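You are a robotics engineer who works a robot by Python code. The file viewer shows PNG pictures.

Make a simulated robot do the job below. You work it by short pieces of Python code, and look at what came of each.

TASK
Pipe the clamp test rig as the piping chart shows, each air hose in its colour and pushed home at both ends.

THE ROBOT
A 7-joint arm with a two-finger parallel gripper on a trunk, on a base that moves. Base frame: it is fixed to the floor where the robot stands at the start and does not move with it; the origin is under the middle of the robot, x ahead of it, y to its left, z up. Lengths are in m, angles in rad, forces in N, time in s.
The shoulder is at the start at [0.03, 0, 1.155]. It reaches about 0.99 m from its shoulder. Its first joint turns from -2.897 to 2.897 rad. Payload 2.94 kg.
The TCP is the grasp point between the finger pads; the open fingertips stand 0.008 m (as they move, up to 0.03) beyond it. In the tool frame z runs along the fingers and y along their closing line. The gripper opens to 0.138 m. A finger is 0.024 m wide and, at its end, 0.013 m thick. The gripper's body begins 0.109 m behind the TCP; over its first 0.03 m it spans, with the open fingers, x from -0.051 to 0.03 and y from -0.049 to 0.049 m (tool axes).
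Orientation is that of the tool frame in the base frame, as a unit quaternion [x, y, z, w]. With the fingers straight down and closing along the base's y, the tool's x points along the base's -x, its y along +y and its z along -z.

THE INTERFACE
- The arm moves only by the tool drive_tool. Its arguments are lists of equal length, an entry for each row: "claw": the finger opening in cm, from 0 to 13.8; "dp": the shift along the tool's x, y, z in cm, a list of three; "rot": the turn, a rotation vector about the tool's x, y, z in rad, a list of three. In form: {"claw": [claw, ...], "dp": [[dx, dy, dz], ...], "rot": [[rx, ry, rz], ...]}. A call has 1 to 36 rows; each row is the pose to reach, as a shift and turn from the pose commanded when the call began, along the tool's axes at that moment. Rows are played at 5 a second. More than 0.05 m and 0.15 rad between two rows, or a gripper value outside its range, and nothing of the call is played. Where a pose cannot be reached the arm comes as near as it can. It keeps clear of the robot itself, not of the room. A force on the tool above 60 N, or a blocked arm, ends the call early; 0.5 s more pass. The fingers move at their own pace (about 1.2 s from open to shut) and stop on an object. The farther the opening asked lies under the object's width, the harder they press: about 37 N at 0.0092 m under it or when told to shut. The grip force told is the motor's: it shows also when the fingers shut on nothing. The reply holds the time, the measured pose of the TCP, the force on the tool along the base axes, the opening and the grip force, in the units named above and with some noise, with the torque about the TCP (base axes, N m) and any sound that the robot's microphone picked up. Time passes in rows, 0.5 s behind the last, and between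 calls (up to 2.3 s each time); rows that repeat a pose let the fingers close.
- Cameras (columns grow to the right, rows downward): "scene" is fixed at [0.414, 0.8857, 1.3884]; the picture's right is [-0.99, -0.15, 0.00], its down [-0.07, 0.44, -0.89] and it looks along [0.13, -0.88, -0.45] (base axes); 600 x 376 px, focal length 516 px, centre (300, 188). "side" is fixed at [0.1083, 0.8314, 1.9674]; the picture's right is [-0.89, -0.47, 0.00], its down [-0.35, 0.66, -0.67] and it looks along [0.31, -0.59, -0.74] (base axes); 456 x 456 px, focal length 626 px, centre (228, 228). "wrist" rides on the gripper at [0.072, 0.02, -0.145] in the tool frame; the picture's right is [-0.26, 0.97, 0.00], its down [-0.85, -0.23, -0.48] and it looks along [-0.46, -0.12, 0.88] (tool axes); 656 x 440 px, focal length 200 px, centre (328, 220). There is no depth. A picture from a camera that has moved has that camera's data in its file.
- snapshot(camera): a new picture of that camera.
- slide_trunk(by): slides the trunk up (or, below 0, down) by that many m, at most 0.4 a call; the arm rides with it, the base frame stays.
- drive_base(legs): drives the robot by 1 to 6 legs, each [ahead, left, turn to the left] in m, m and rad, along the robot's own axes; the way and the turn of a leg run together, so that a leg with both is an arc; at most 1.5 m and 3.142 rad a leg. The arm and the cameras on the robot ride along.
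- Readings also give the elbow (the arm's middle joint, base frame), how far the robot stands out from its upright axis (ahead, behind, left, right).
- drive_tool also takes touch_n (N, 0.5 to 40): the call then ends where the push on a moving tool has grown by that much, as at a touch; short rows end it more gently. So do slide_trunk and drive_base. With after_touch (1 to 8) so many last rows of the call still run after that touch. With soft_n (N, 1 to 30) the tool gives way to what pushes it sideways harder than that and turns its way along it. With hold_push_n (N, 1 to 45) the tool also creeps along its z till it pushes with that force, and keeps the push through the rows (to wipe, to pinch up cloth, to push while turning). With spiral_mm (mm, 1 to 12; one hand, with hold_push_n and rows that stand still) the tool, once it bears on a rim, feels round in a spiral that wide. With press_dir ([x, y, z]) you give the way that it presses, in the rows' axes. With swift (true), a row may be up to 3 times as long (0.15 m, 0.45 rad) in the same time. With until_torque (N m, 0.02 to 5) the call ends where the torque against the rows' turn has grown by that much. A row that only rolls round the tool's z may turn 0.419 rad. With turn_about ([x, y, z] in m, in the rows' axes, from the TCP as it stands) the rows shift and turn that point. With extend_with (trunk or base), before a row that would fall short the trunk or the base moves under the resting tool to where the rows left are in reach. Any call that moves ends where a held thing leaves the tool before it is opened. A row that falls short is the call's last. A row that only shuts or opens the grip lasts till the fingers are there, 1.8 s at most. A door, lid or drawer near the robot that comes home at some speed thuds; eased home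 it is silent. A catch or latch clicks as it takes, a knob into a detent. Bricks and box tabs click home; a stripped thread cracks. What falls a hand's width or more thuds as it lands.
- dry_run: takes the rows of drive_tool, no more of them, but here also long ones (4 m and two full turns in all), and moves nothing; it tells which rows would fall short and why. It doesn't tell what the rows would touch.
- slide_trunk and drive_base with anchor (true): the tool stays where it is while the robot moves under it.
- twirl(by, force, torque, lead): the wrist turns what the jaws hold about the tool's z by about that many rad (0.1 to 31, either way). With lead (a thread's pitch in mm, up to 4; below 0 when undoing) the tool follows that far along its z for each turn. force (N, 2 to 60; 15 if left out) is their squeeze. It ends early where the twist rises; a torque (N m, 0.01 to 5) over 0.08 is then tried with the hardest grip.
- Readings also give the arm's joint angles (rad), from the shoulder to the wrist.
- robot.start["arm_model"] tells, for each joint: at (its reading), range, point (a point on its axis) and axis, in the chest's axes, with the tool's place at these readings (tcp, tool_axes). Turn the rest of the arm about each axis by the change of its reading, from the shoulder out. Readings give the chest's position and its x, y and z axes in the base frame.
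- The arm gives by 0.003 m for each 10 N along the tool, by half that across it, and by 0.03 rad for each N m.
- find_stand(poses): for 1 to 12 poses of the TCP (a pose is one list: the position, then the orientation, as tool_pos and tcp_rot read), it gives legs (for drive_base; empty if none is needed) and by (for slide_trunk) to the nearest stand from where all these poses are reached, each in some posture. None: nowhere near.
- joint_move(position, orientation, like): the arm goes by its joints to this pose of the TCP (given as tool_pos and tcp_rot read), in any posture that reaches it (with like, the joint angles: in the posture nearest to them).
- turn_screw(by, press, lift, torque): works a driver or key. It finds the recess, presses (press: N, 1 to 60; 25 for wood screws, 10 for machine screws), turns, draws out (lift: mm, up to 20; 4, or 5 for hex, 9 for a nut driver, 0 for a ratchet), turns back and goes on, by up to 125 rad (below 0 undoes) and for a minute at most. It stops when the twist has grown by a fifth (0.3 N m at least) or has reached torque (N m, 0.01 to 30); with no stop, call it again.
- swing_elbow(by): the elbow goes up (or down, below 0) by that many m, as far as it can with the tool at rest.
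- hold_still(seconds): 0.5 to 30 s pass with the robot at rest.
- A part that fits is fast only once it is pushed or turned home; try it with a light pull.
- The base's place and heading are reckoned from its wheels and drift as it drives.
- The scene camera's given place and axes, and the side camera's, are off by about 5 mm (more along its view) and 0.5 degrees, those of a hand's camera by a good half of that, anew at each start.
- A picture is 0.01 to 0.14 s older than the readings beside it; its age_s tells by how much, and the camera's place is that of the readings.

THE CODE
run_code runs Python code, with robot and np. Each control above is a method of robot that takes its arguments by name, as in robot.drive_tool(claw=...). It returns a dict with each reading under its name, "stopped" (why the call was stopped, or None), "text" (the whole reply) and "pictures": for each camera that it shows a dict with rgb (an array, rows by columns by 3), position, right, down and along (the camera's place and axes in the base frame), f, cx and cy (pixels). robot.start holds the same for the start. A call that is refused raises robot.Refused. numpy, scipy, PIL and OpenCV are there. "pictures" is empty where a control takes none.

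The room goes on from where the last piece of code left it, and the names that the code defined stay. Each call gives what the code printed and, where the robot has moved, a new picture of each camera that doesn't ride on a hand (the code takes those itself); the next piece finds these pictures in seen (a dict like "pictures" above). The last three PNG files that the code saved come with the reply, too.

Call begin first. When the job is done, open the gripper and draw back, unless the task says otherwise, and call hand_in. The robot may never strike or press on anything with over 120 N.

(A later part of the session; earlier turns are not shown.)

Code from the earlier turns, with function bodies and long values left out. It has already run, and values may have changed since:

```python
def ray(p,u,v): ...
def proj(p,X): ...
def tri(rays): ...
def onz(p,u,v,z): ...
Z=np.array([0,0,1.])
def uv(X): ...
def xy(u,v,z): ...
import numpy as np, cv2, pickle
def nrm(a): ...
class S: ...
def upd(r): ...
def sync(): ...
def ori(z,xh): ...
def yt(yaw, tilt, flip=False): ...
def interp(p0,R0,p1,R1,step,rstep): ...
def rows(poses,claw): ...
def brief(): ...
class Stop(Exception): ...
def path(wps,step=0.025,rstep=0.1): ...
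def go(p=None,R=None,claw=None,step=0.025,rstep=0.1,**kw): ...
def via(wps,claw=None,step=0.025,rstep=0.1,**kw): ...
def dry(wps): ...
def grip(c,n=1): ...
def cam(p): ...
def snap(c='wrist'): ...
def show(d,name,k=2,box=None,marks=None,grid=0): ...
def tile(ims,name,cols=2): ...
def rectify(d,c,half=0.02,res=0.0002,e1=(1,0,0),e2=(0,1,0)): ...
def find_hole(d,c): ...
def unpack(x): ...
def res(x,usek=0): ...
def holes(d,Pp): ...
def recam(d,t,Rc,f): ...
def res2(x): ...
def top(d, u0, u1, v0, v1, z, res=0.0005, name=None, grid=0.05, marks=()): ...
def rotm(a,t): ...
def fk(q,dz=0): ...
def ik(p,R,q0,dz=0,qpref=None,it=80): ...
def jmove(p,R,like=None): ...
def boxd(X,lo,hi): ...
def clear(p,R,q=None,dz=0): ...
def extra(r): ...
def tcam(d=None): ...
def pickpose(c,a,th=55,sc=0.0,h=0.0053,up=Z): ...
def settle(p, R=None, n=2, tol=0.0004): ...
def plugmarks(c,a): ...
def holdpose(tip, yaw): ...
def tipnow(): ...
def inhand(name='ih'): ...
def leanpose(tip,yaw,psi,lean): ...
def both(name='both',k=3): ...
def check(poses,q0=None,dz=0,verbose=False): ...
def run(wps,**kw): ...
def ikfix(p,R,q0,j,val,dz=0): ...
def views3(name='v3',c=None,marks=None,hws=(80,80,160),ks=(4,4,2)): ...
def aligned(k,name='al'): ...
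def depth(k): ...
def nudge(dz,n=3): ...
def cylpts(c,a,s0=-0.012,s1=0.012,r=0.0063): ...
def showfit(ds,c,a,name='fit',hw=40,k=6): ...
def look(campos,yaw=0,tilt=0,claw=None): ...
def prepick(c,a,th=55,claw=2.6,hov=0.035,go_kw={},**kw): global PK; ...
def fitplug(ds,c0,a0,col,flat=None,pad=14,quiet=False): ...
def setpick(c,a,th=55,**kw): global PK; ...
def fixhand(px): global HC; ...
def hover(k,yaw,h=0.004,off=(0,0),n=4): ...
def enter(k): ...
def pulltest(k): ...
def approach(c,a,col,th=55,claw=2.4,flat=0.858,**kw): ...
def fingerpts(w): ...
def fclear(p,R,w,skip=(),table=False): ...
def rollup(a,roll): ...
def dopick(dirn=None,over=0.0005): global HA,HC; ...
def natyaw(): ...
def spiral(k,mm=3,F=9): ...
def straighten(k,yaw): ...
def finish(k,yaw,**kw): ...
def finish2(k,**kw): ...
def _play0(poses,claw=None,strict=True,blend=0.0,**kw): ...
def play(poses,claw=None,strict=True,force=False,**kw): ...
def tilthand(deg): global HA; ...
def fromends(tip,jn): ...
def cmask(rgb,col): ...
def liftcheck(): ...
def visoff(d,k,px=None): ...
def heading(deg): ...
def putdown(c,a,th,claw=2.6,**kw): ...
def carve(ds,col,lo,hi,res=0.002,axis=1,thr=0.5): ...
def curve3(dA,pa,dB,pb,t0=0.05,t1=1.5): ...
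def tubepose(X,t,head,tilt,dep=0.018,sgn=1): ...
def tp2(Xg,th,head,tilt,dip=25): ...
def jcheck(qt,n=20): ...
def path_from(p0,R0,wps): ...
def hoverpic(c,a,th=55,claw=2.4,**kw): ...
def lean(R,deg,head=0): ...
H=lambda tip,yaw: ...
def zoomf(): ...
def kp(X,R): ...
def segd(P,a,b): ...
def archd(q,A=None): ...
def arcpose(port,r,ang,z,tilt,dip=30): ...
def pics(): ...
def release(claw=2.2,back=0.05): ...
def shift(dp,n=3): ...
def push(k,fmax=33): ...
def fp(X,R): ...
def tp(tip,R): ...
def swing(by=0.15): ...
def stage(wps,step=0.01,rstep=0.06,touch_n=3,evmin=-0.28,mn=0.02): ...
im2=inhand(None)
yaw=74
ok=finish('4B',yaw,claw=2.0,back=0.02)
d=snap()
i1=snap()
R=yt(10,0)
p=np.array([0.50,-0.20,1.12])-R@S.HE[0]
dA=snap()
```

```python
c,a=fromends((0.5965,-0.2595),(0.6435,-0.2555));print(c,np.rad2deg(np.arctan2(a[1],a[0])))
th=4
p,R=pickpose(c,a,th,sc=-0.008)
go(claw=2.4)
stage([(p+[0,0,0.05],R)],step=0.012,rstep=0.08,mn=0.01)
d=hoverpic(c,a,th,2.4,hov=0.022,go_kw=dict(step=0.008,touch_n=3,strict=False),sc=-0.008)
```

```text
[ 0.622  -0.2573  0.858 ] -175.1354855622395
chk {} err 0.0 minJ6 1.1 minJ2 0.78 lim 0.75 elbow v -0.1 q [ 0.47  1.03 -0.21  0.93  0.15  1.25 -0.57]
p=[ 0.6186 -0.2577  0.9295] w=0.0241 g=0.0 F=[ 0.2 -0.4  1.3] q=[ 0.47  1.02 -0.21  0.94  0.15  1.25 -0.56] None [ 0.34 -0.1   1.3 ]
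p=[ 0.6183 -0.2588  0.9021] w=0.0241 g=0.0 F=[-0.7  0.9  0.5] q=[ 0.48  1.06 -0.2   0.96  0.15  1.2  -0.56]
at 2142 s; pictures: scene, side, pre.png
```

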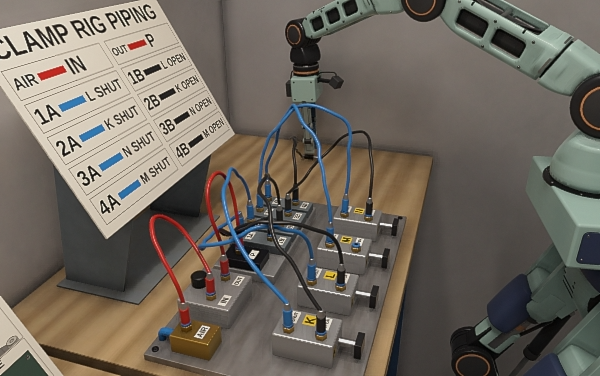

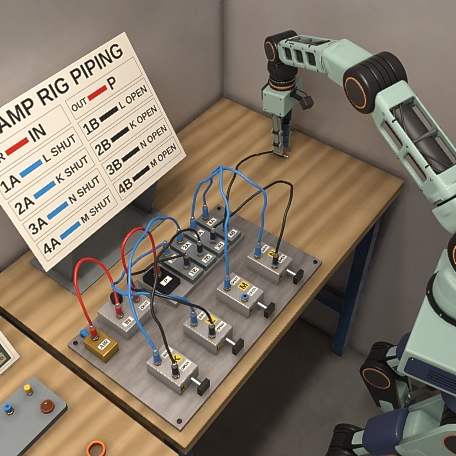

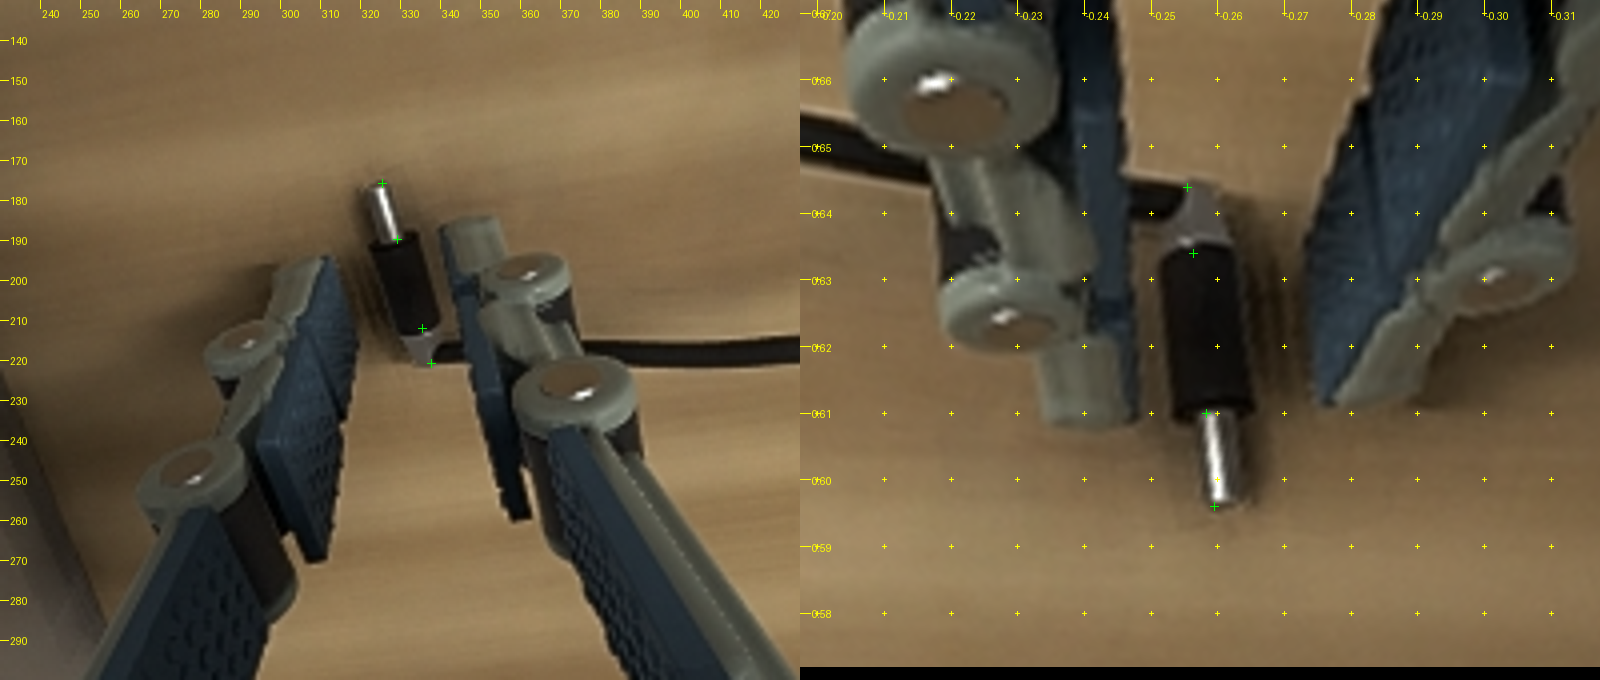

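```python
c=np.array([0.6225,-0.2587,0.858]);setpick(c,a,th,sc=-0.0075);im=dopick(over=0.004)
go(S.cp+[0,0,0.006],step=0.003,force=True);print(brief())
c2=np.array([0.495,-0.245,0.858]);a2=heading(-112)
p2,R2=pickpose(c2,a2,th,sc=-0.0075);pm,Rm=pickpose((0.56,-0.245,0.858),heading(-140),th,sc=-0.0075)
if S.w>0.011:
    stage([(pm+[0,0,0.006],Rm),(p2+[0,0,0.006],R2)],step=0.008,rstep=0.06,mn=0.005)
tile([im,inhand(None)],'ih');both('b1',2)
```

```text
down [0.0012 0.0006 0.0009]
p=[ 0.621  -0.2582  0.8798] w=0.0127 g=37.2 F=[ 0.1  0.4 -1.1] q=[ 0.48  1.09 -0.2   0.95  0.15  1.17 -0.57]
in hand [-0.0029 -0.0005  0.0217] [0.9978 0.0058 0.0658]
p=[ 0.6202 -0.2589  0.885 ] w=0.0127 g=36.8 F=[ 0.1  0.1 -0.7] q=[ 0.48  1.08 -0.2   0.95  0.15  1.18 -0.57]
chk {'wall': 0.055, 'table': 0.056} err 0.0 minJ6 0.75 minJ2 0.72 lim 0.87 elbow v -0.11 q [ 0.63  0.72  0.01  1.67 -0.11  0.75 -1.57]
p=[ 0.4929 -0.2463  0.8877] w=0.0127 g=36.9 F=[-1.2 -0.6 -0.1] q=[ 0.64  0.71  0.03  1.67 -0.12  0.76 -1.56] None [ 0.26 -0.12  1.39]
at 2153 s; pictures: scene, side, ih.png, b1.png
```

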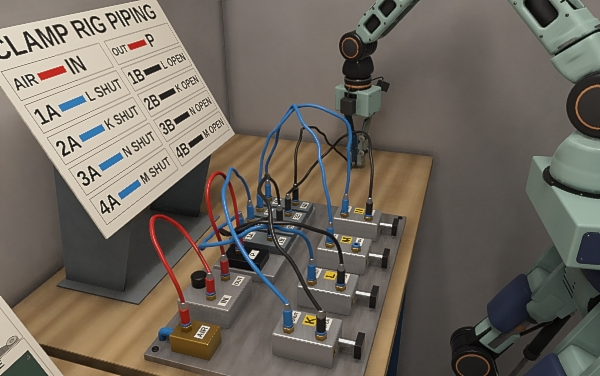

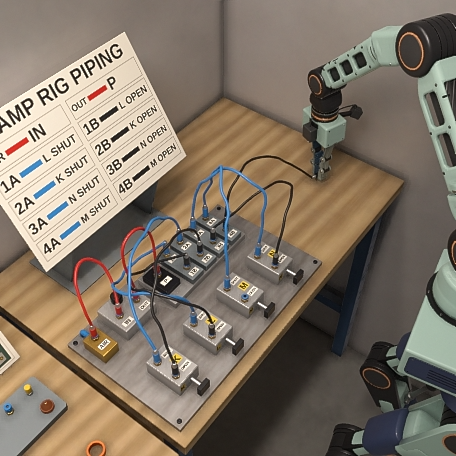

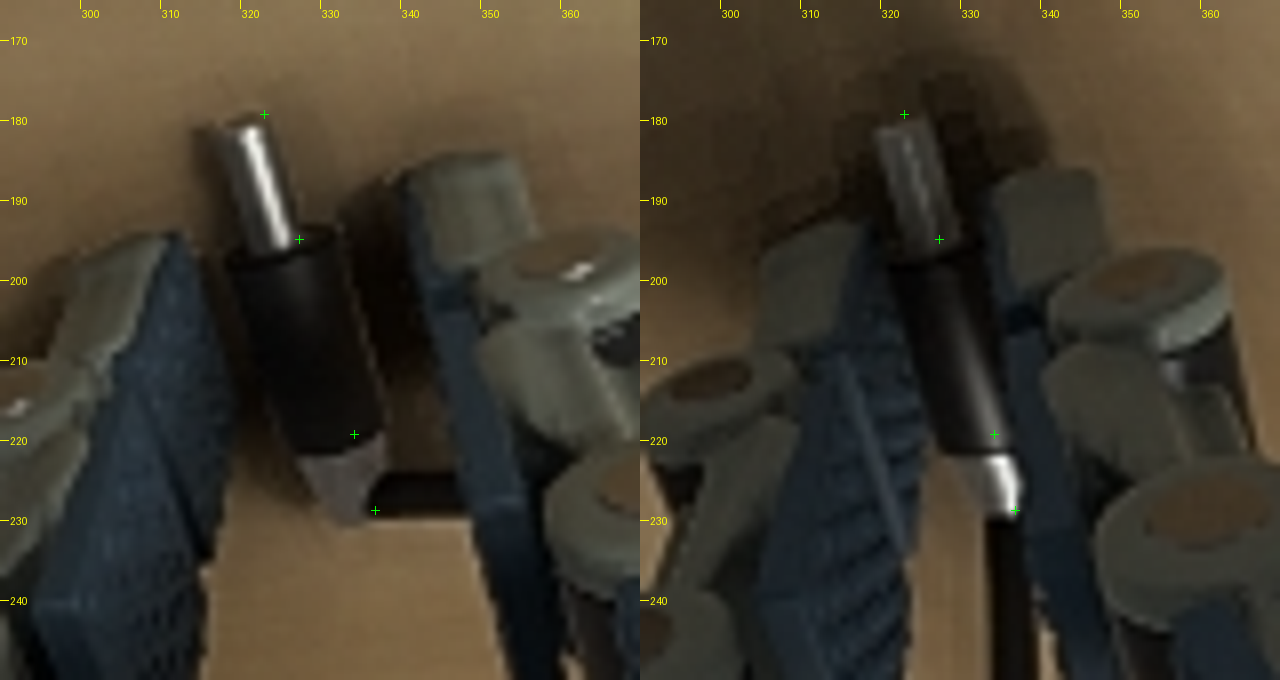

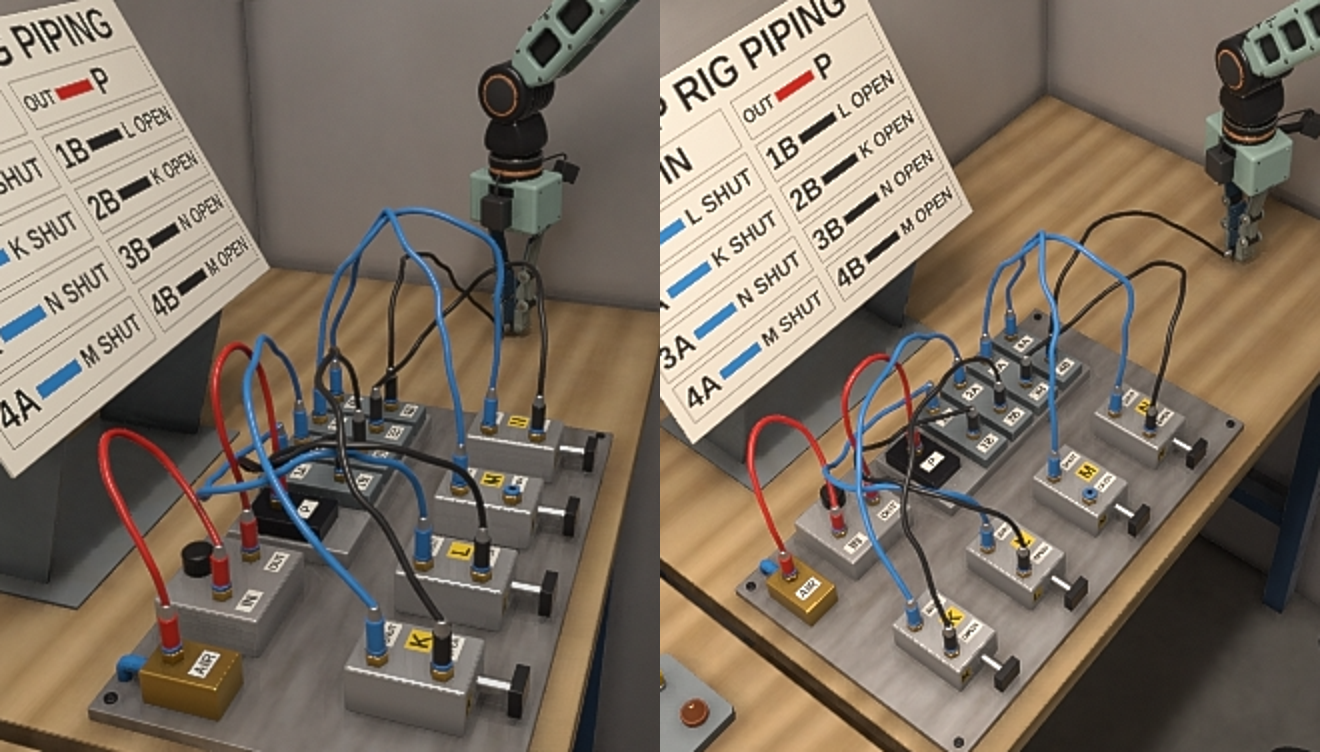

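```python
c2=np.array([0.485,-0.25,0.858]);a2=heading(-140)
p2,R2=pickpose(c2,a2,th,sc=-0.0075)
stage([(p2+[0,0,0.006],R2)],step=0.008,rstep=0.06,mn=0.005)
r=go(S.cp-Z*0.011,step=0.002,touch_n=3,strict=False);print(S.p-p2)
_play0([(S.cp,S.cR)]*3,1.6);_play0([(S.cp,S.cR)]*3,2.4)
go(S.cp+[0,0,0.04],step=0.006,force=True);upd(robot.hold_still(seconds=2.0));print(brief())
d=snap();m=plugmarks(c2,a2);c=c2
tile([show(d,None,4,(230,130,430,300),proj(d,m),grid=10),top(d,c[0]-0.05,c[0]+0.05,c[1]-0.06,c[1]+0.06,c[2],0.00015,grid=0.01,marks=m)],'pre')
```

```text
chk {'wall': 0.059, 'table': 0.056} err 0.0 minJ6 0.75 minJ2 0.72 lim 0.89 elbow v -0.11 q [ 0.58  0.72 -0.09  1.67 -0.01  0.78 -1.18]
p=[ 0.4824 -0.2505  0.8858] w=0.0127 g=36.9 F=[-0.   0.3  0.6] q=[ 0.58  0.71 -0.09  1.67 -0.01  0.78 -1.18] None [ 0.27 -0.1   1.39]
[-0.0002  0.0007  0.0014]
p=[ 0.4824 -0.2509  0.9198] w=0.0245 g=0.1 F=[-1.1  0.4 -0.7] q=[ 0.58  0.66 -0.09  1.67 -0.01  0.84 -1.18]
at 2162 s; pictures: scene, side, pre.png
```

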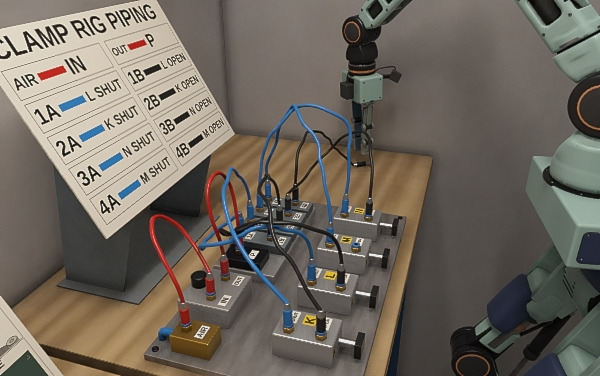

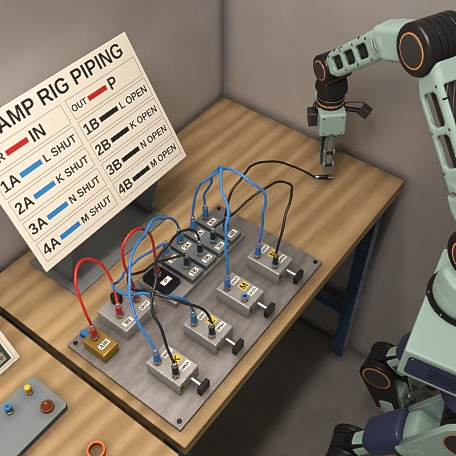

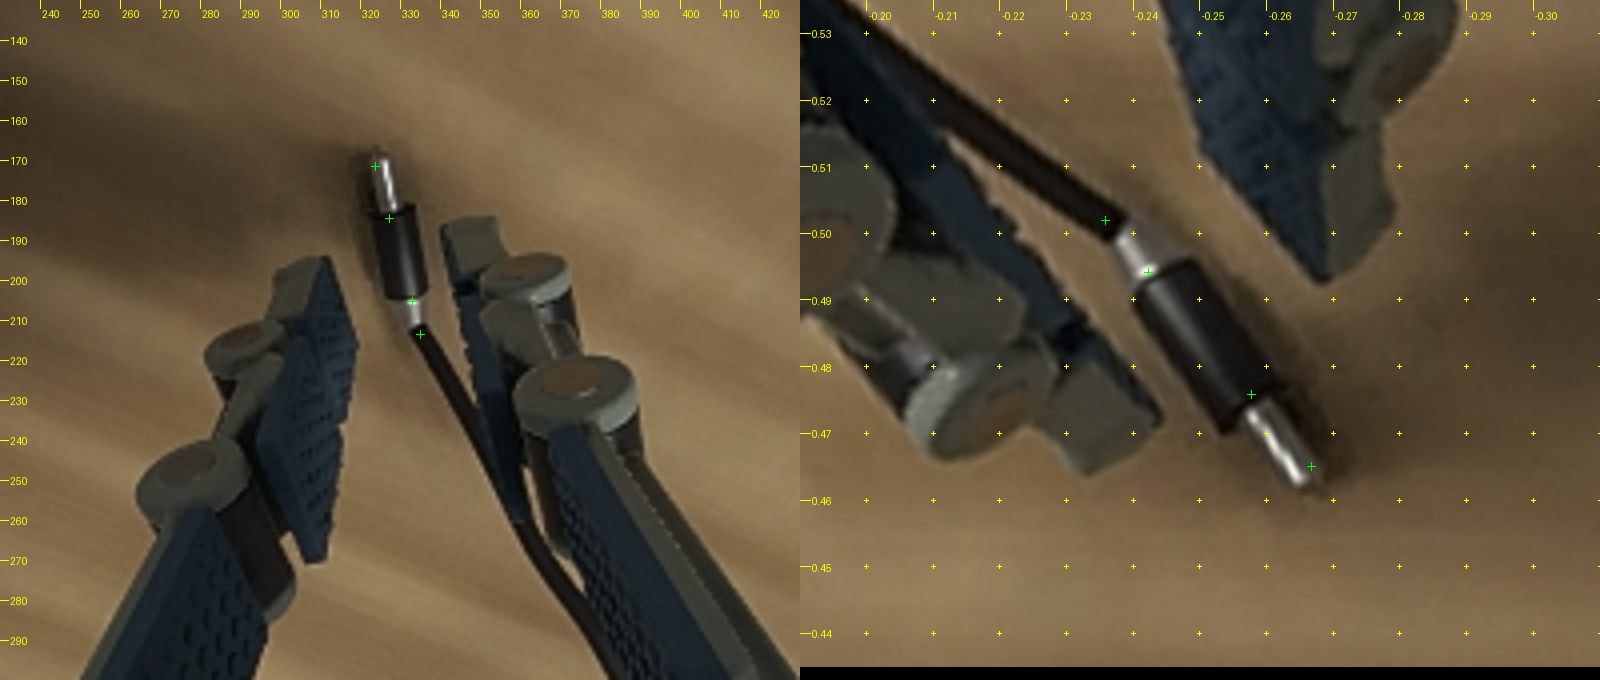

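```python
c=np.array([0.4835,-0.251,0.858]);a=heading(-144);th=46
p,R=pickpose(c,a,th)
stage([(p+[0,0,0.05],R)],step=0.01,rstep=0.07,mn=0.01)
d=hoverpic(c,a,th,2.4,hov=0.02,go_kw=dict(step=0.006,touch_n=3,strict=False));both('b1',2)
```

```text
chk {} err 0.0 minJ6 0.91 minJ2 0.69 lim 0.51 elbow v -0.08 q [ 0.21  1.07 -0.32  1.14 -0.33  1.49 -0.79]
p=[ 0.4918 -0.2439  0.9283] w=0.0245 g=0.2 F=[0.5 0.5 0.4] q=[ 0.21  1.08 -0.31  1.12 -0.33  1.52 -0.79] None [ 0.36 -0.02  1.28]
p=[ 0.4916 -0.2464  0.8991] w=0.0245 g=0.0 F=[-0.7 -0.1 -0.2] q=[ 0.22  1.13 -0.3   1.11 -0.32  1.48 -0.77]
at 2167 s; pictures: scene, side, pre.png, b1.png
```

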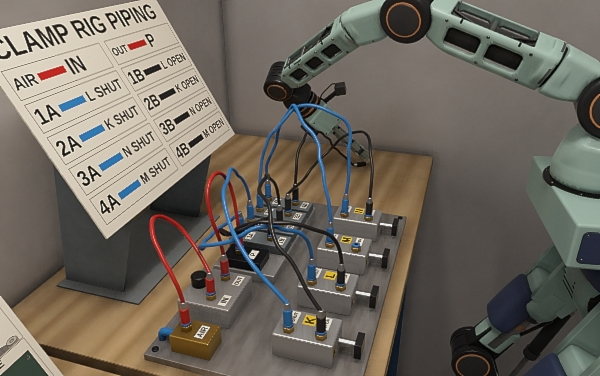

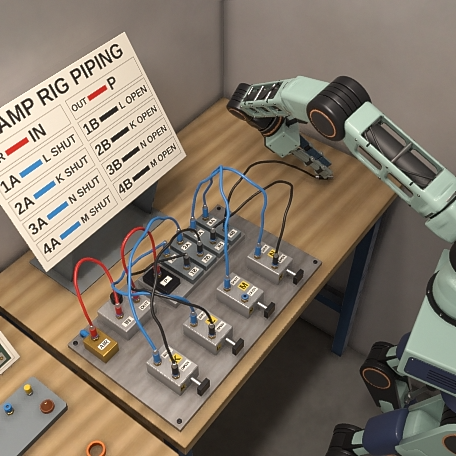

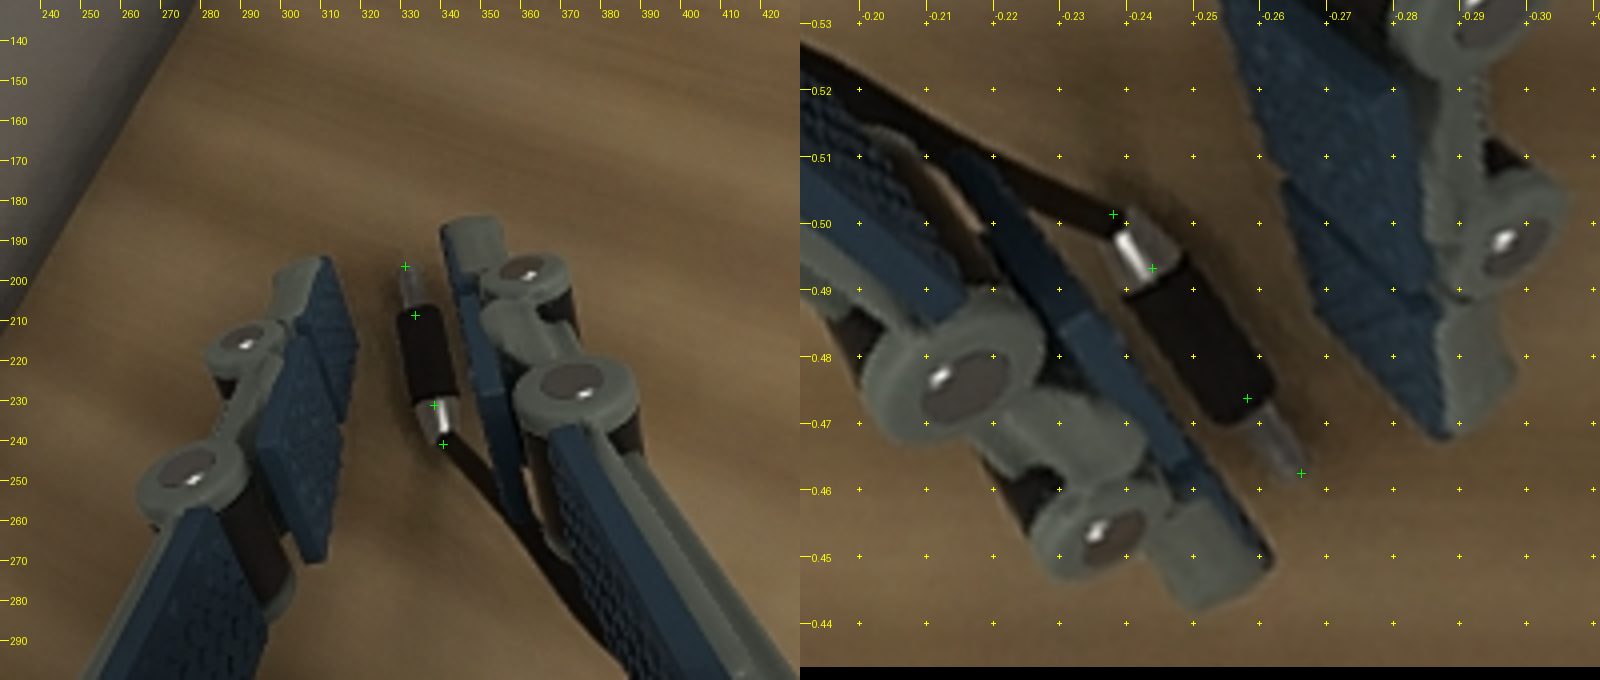

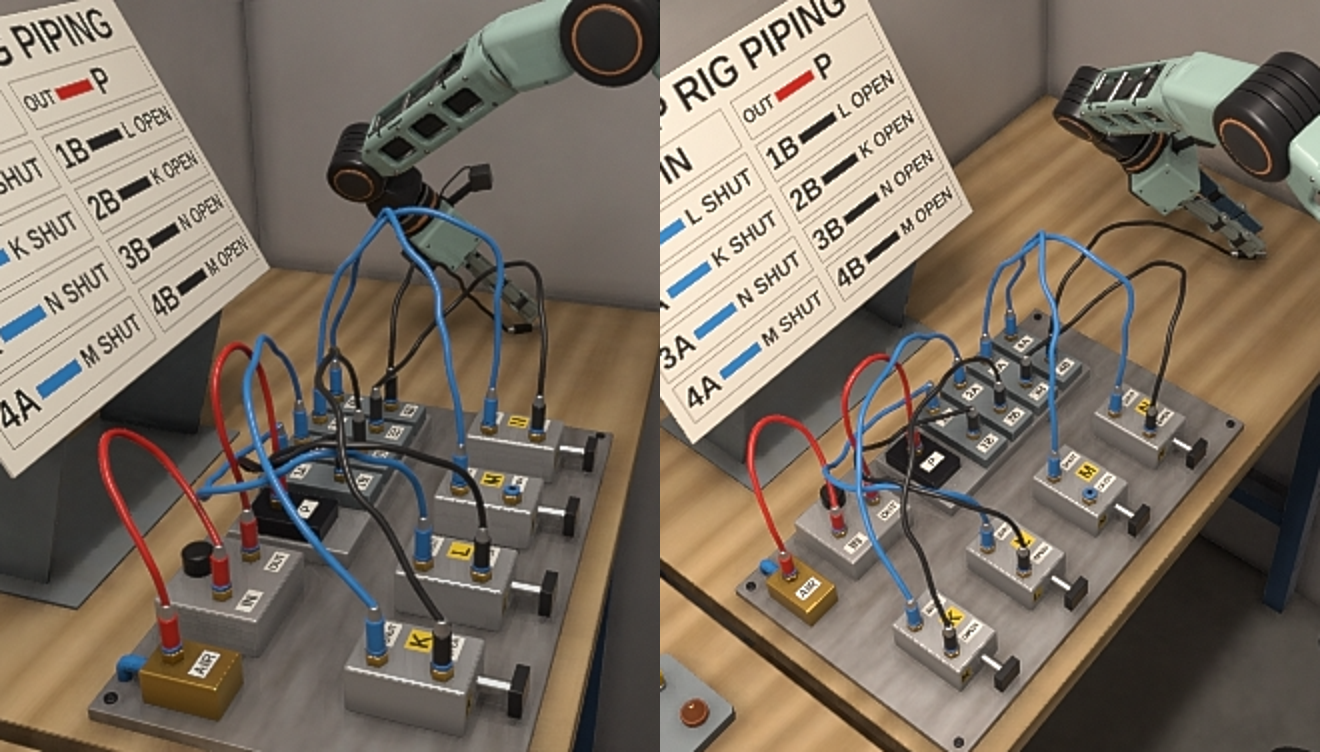

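```python
c=np.array([0.4830,-0.251,0.858]);a=heading(-145)
setpick(c,a,th);im=dopick(over=0.004);liftcheck();print(brief());im2=inhand(None);tile([im,im2],'ih')
```

```text
down [-0.0008  0.001   0.0125]
p=[ 0.4903 -0.2443  0.8915] w=0.0003 g=29.4 F=[-0.2 -0.7 -0.6] q=[ 0.22  1.13 -0.3   1.12 -0.31  1.47 -0.76]
in hand [-0.0172 -0.0014  0.0304] [ 0.6978 -0.0018  0.7163]
Traceback (most recent call last):
  File "code260", line 2, in <module>
    setpick(c,a,th);im=dopick(over=0.004);liftcheck();print(brief());im2=inhand(None);tile([im,im2],'ih')
                                          ~~~~~~~~~^^
  File "code86", line 4, in liftcheck
    if S.w<0.011: raise Stop('lost '+brief())
                  ^^^^^^^^^^^^^^^^^^^^^^^^^^^
Stop: lost p=[ 0.4911 -0.2442  0.9027] w=0.0003 g=29.4 F=[-0.3  0.1  0.3] q=[ 0.22  1.11 -0.3   1.12 -0.32  1.48 -0.76]
at 2174 s; pictures: scene, side
```

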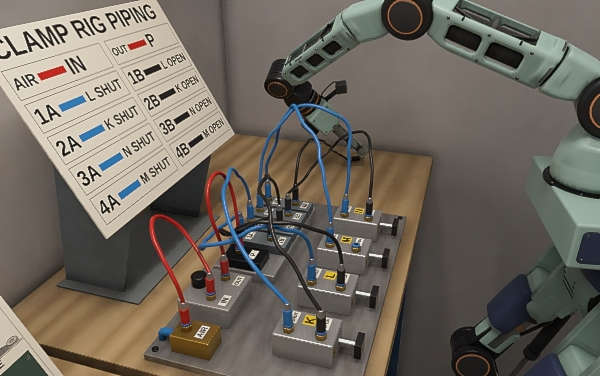

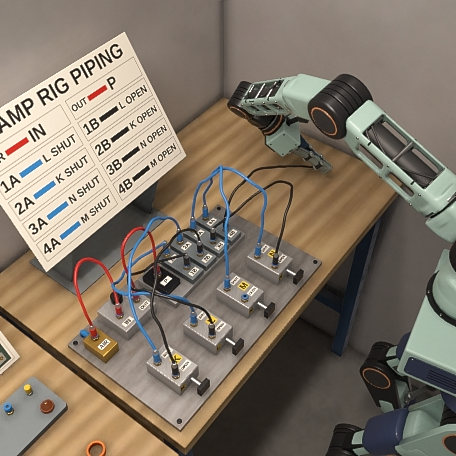

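```python
d0=snap()
_play0([(S.cp,S.cR)]*3,3.0);upd(robot.hold_still(seconds=1.5));print(brief())
d=snap();m=plugmarks(c,a)
tile([show(d0,None,4,(230,130,430,300),proj(d0,m),grid=10),show(d,None,4,(230,130,430,300),proj(d,m),grid=10)],'pre');top(d,0.42,0.60,-0.37,-0.17,0.858,0.00025,'top',grid=0.01,marks=m);both('b1',2)
```

```text
p=[ 0.491  -0.2442  0.9027] w=0.0297 g=0.0 F=[-0.7 -0.1 -0.1] q=[ 0.22  1.11 -0.3   1.12 -0.32  1.48 -0.76]
at 2176 s; pictures: scene, side, pre.png, top.png, b1.png
```

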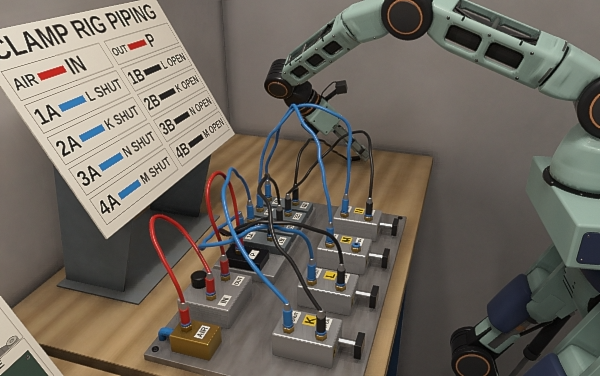

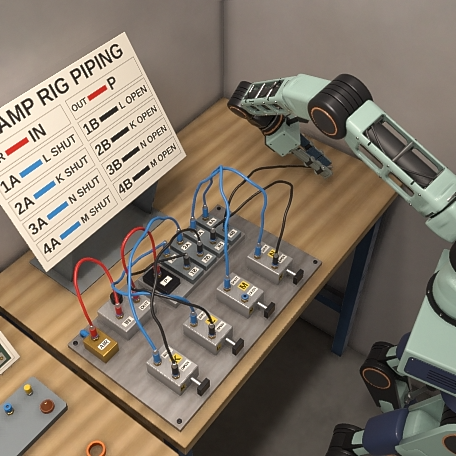

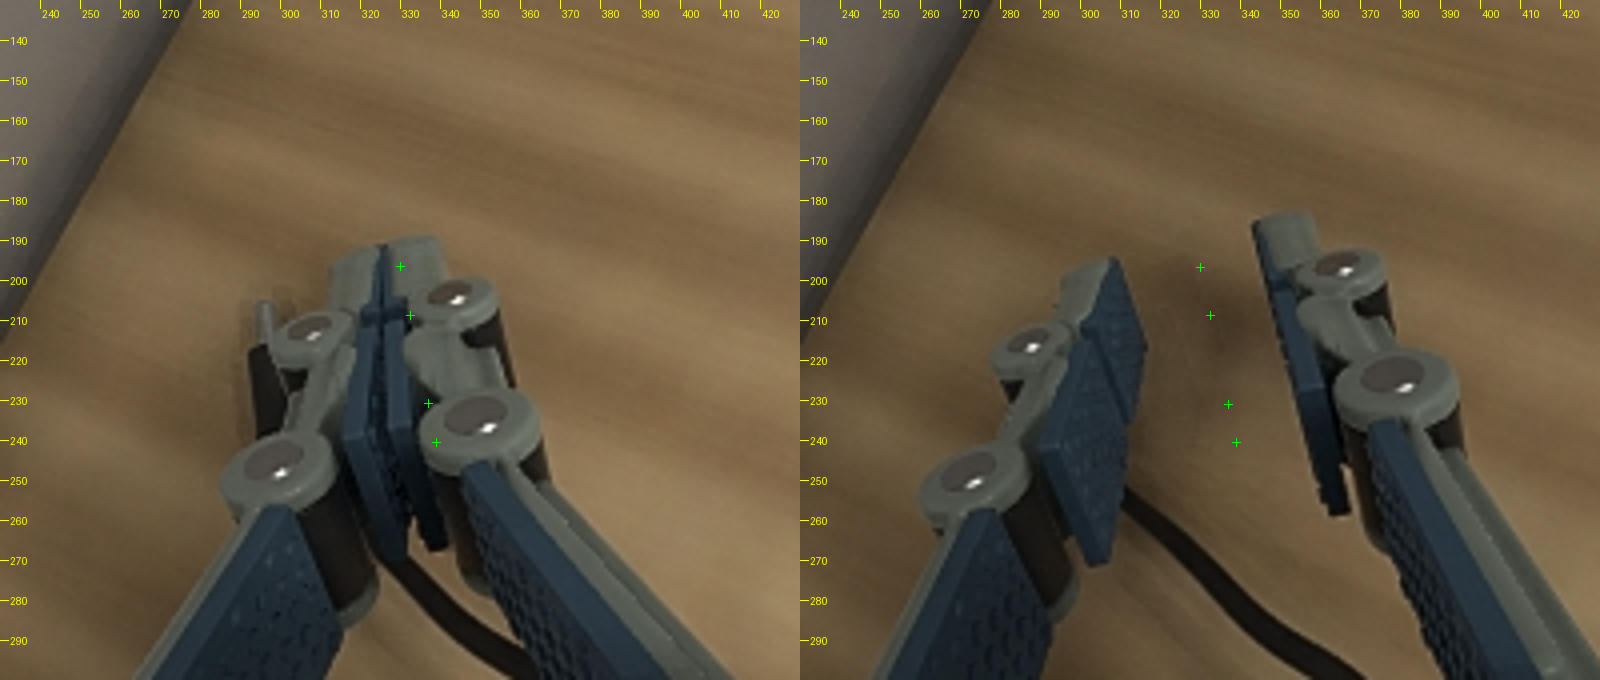

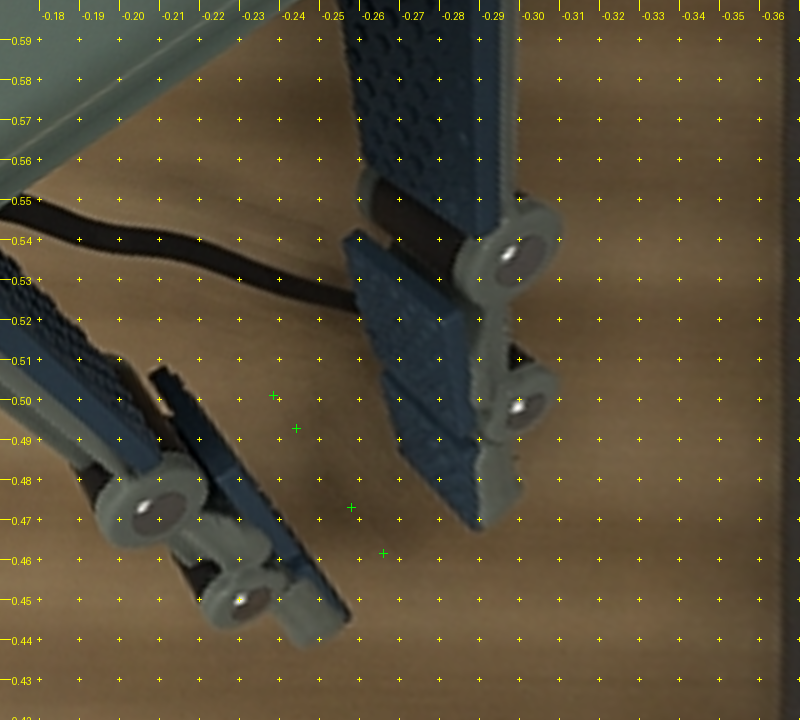

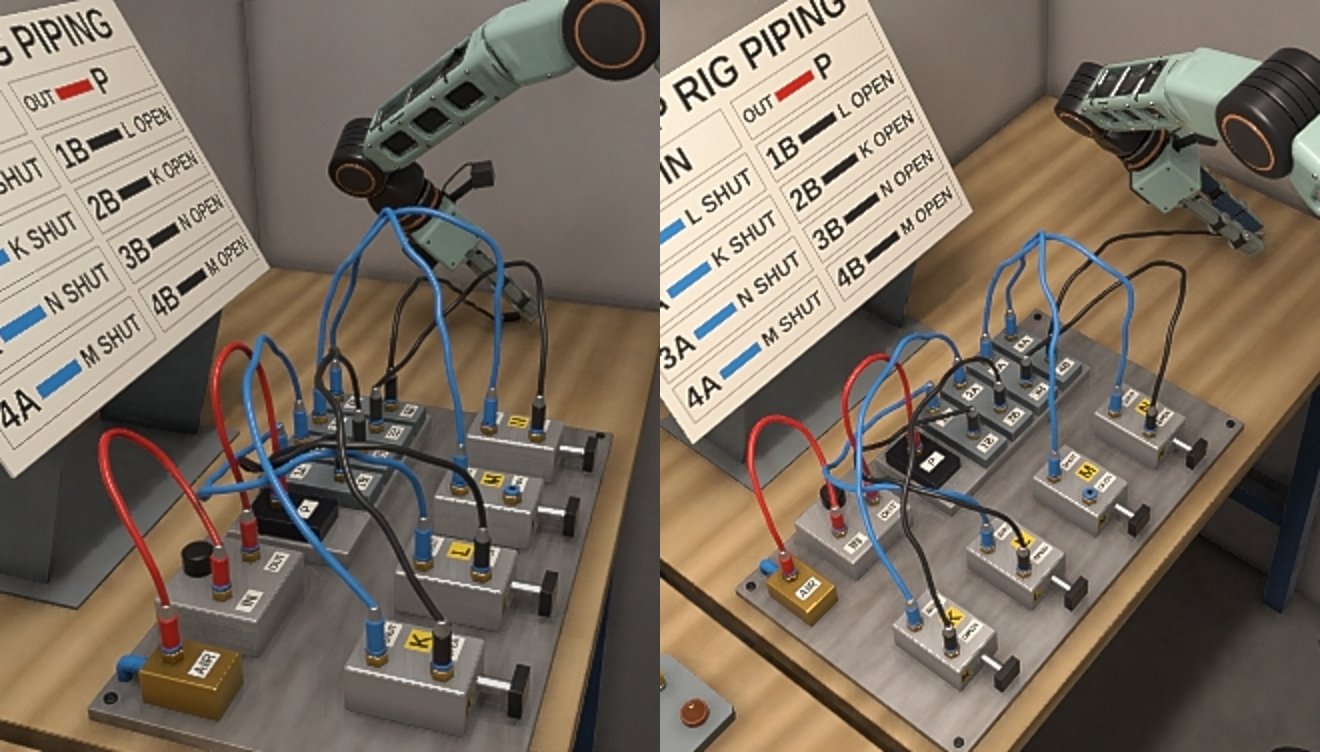

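```python
t=onz(d0,296,205.5,0.858);print(t,onz(d0,296.8,216.5,0.858),onz(d0,298.5,238,0.858))
a=heading(-147);c=t-0.026*a
p,R=pickpose(c,a,th)
stage([(S.cp+[0,0,0.015],S.cR),(p+[0,0,0.035],R)],step=0.008,rstep=0.07,mn=0.01)
d=hoverpic(c,a,th,2.6,hov=0.02,go_kw=dict(step=0.005,touch_n=3,strict=False));print(c)
```

```text
[ 0.4837 -0.2971  0.858 ] [ 0.4945 -0.2906  0.858 ] [ 0.5145 -0.2783  0.858 ]
chk {} err 0.0 minJ6 1.49 minJ2 1.09 lim 0.4 elbow v -0.05 q [ 0.3   1.22 -0.31  0.87 -0.31  1.61 -0.83]
p=[ 0.5123 -0.2776  0.9158] w=0.0297 g=0.0 F=[ 0.2 -0.4  0.1] q=[ 0.29  1.21 -0.31  0.89 -0.32  1.6  -0.83] None [ 0.38 -0.05  1.24]
p=[ 0.5136 -0.2769  0.8983] w=0.0258 g=0.0 F=[ 0.   0.  -0.4] q=[ 0.3   1.24 -0.31  0.87 -0.31  1.59 -0.82]
[ 0.5055 -0.2829  0.858 ]
at 2181 s; pictures: scene, side, pre.png
```

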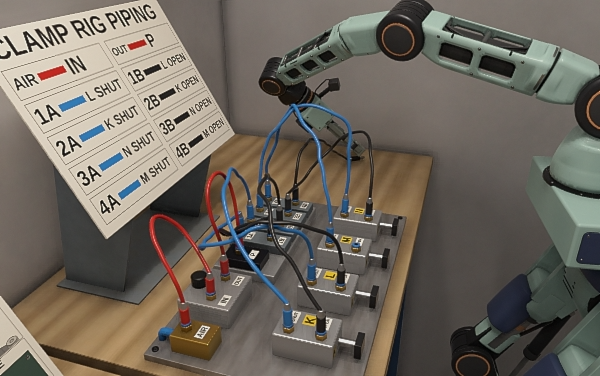

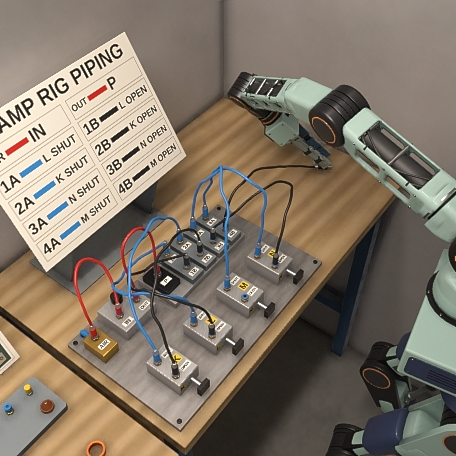

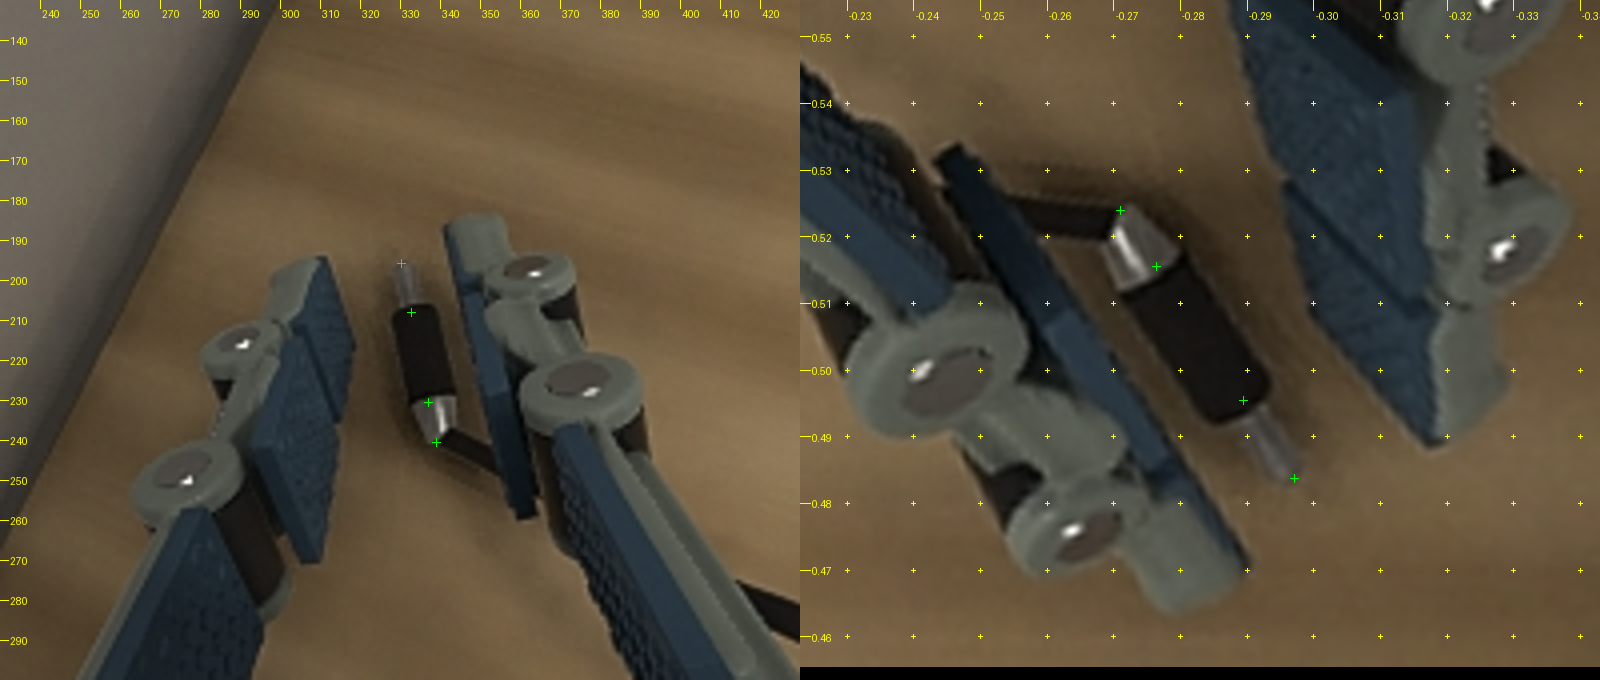

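```python
c=np.array([0.5048,-0.2820,0.858]);a=heading(-147);setpick(c,a,th);_,_,p,R=PK
go(p+Z*0.014,R,force=True,step=0.004,touch_n=3,strict=False);settle(p+Z*0.014,R)
r=go(S.cp-Z*0.018,step=0.002,touch_n=3,strict=False);print('down',S.p-p,r['stopped'])
d=snap();m=plugmarks(c,a)
tile([show(d,None,4,(230,130,430,300),proj(d,m),grid=10),top(d,c[0]-0.05,c[0]+0.05,c[1]-0.06,c[1]+0.06,c[2],0.00015,grid=0.01,marks=m)],'pre')
```

```text
down [0.0007 0.0002 0.0006] stopped in row 9: the force on the tool changed by as much as was asked; the commanded pose now lies on the row's line, as far along as the tool got
at 2185 s; pictures: scene, side, pre.png
```

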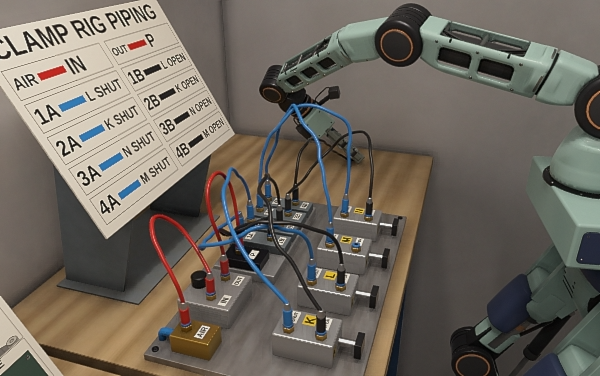

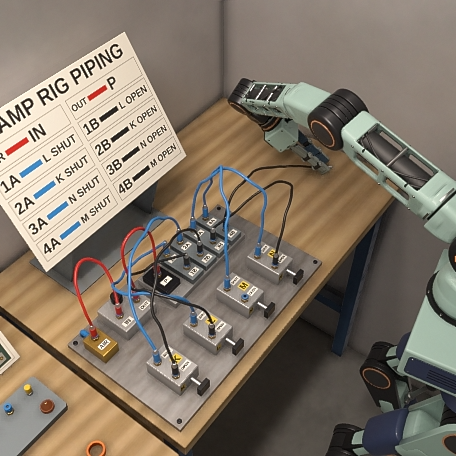

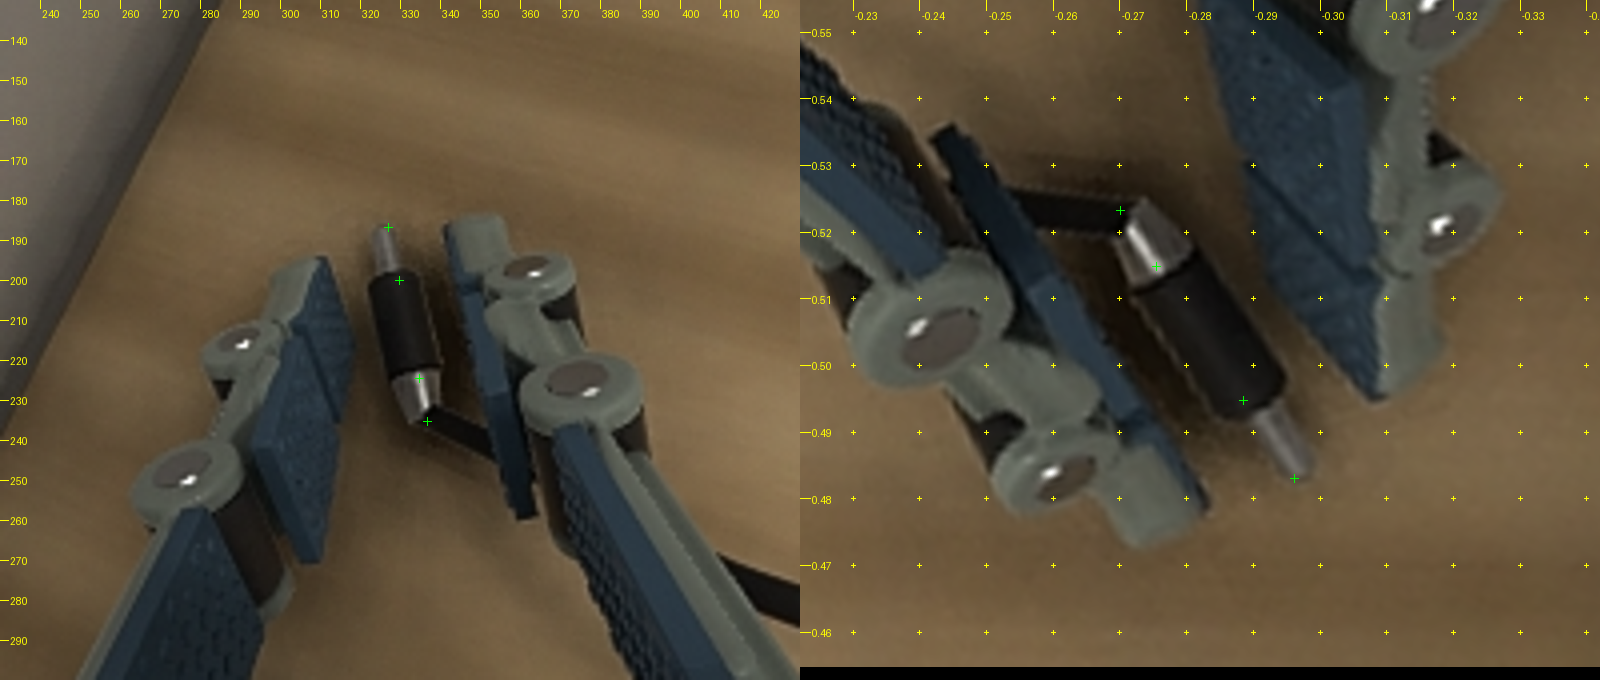

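```python
_play0([(S.cp,S.cR)]*3,0.0);print(brief())
HC=S.R.T@(c-S.p);HA=S.R.T@a;print('in hand',HC,HA);HC[1]=0.0005;HA[1]=0
im=inhand(None);liftcheck();print(brief());tile([im,inhand(None)],'ih')
```

```text
p=[ 0.5139 -0.2764  0.8796] w=0.0129 g=36.3 F=[0.1 1.1 0.2] q=[ 0.3   1.27 -0.3   0.86 -0.3   1.57 -0.8 ]
in hand [-0.0081  0.0003  0.0227] [ 0.6945 -0.004   0.7195]
p=[ 0.5137 -0.2761  0.8899] w=0.0129 g=36.8 F=[-0.3 -0.  -0.1] q=[ 0.3   1.25 -0.3   0.87 -0.31  1.58 -0.8 ]
at 2189 s; pictures: scene, side, ih.png
```

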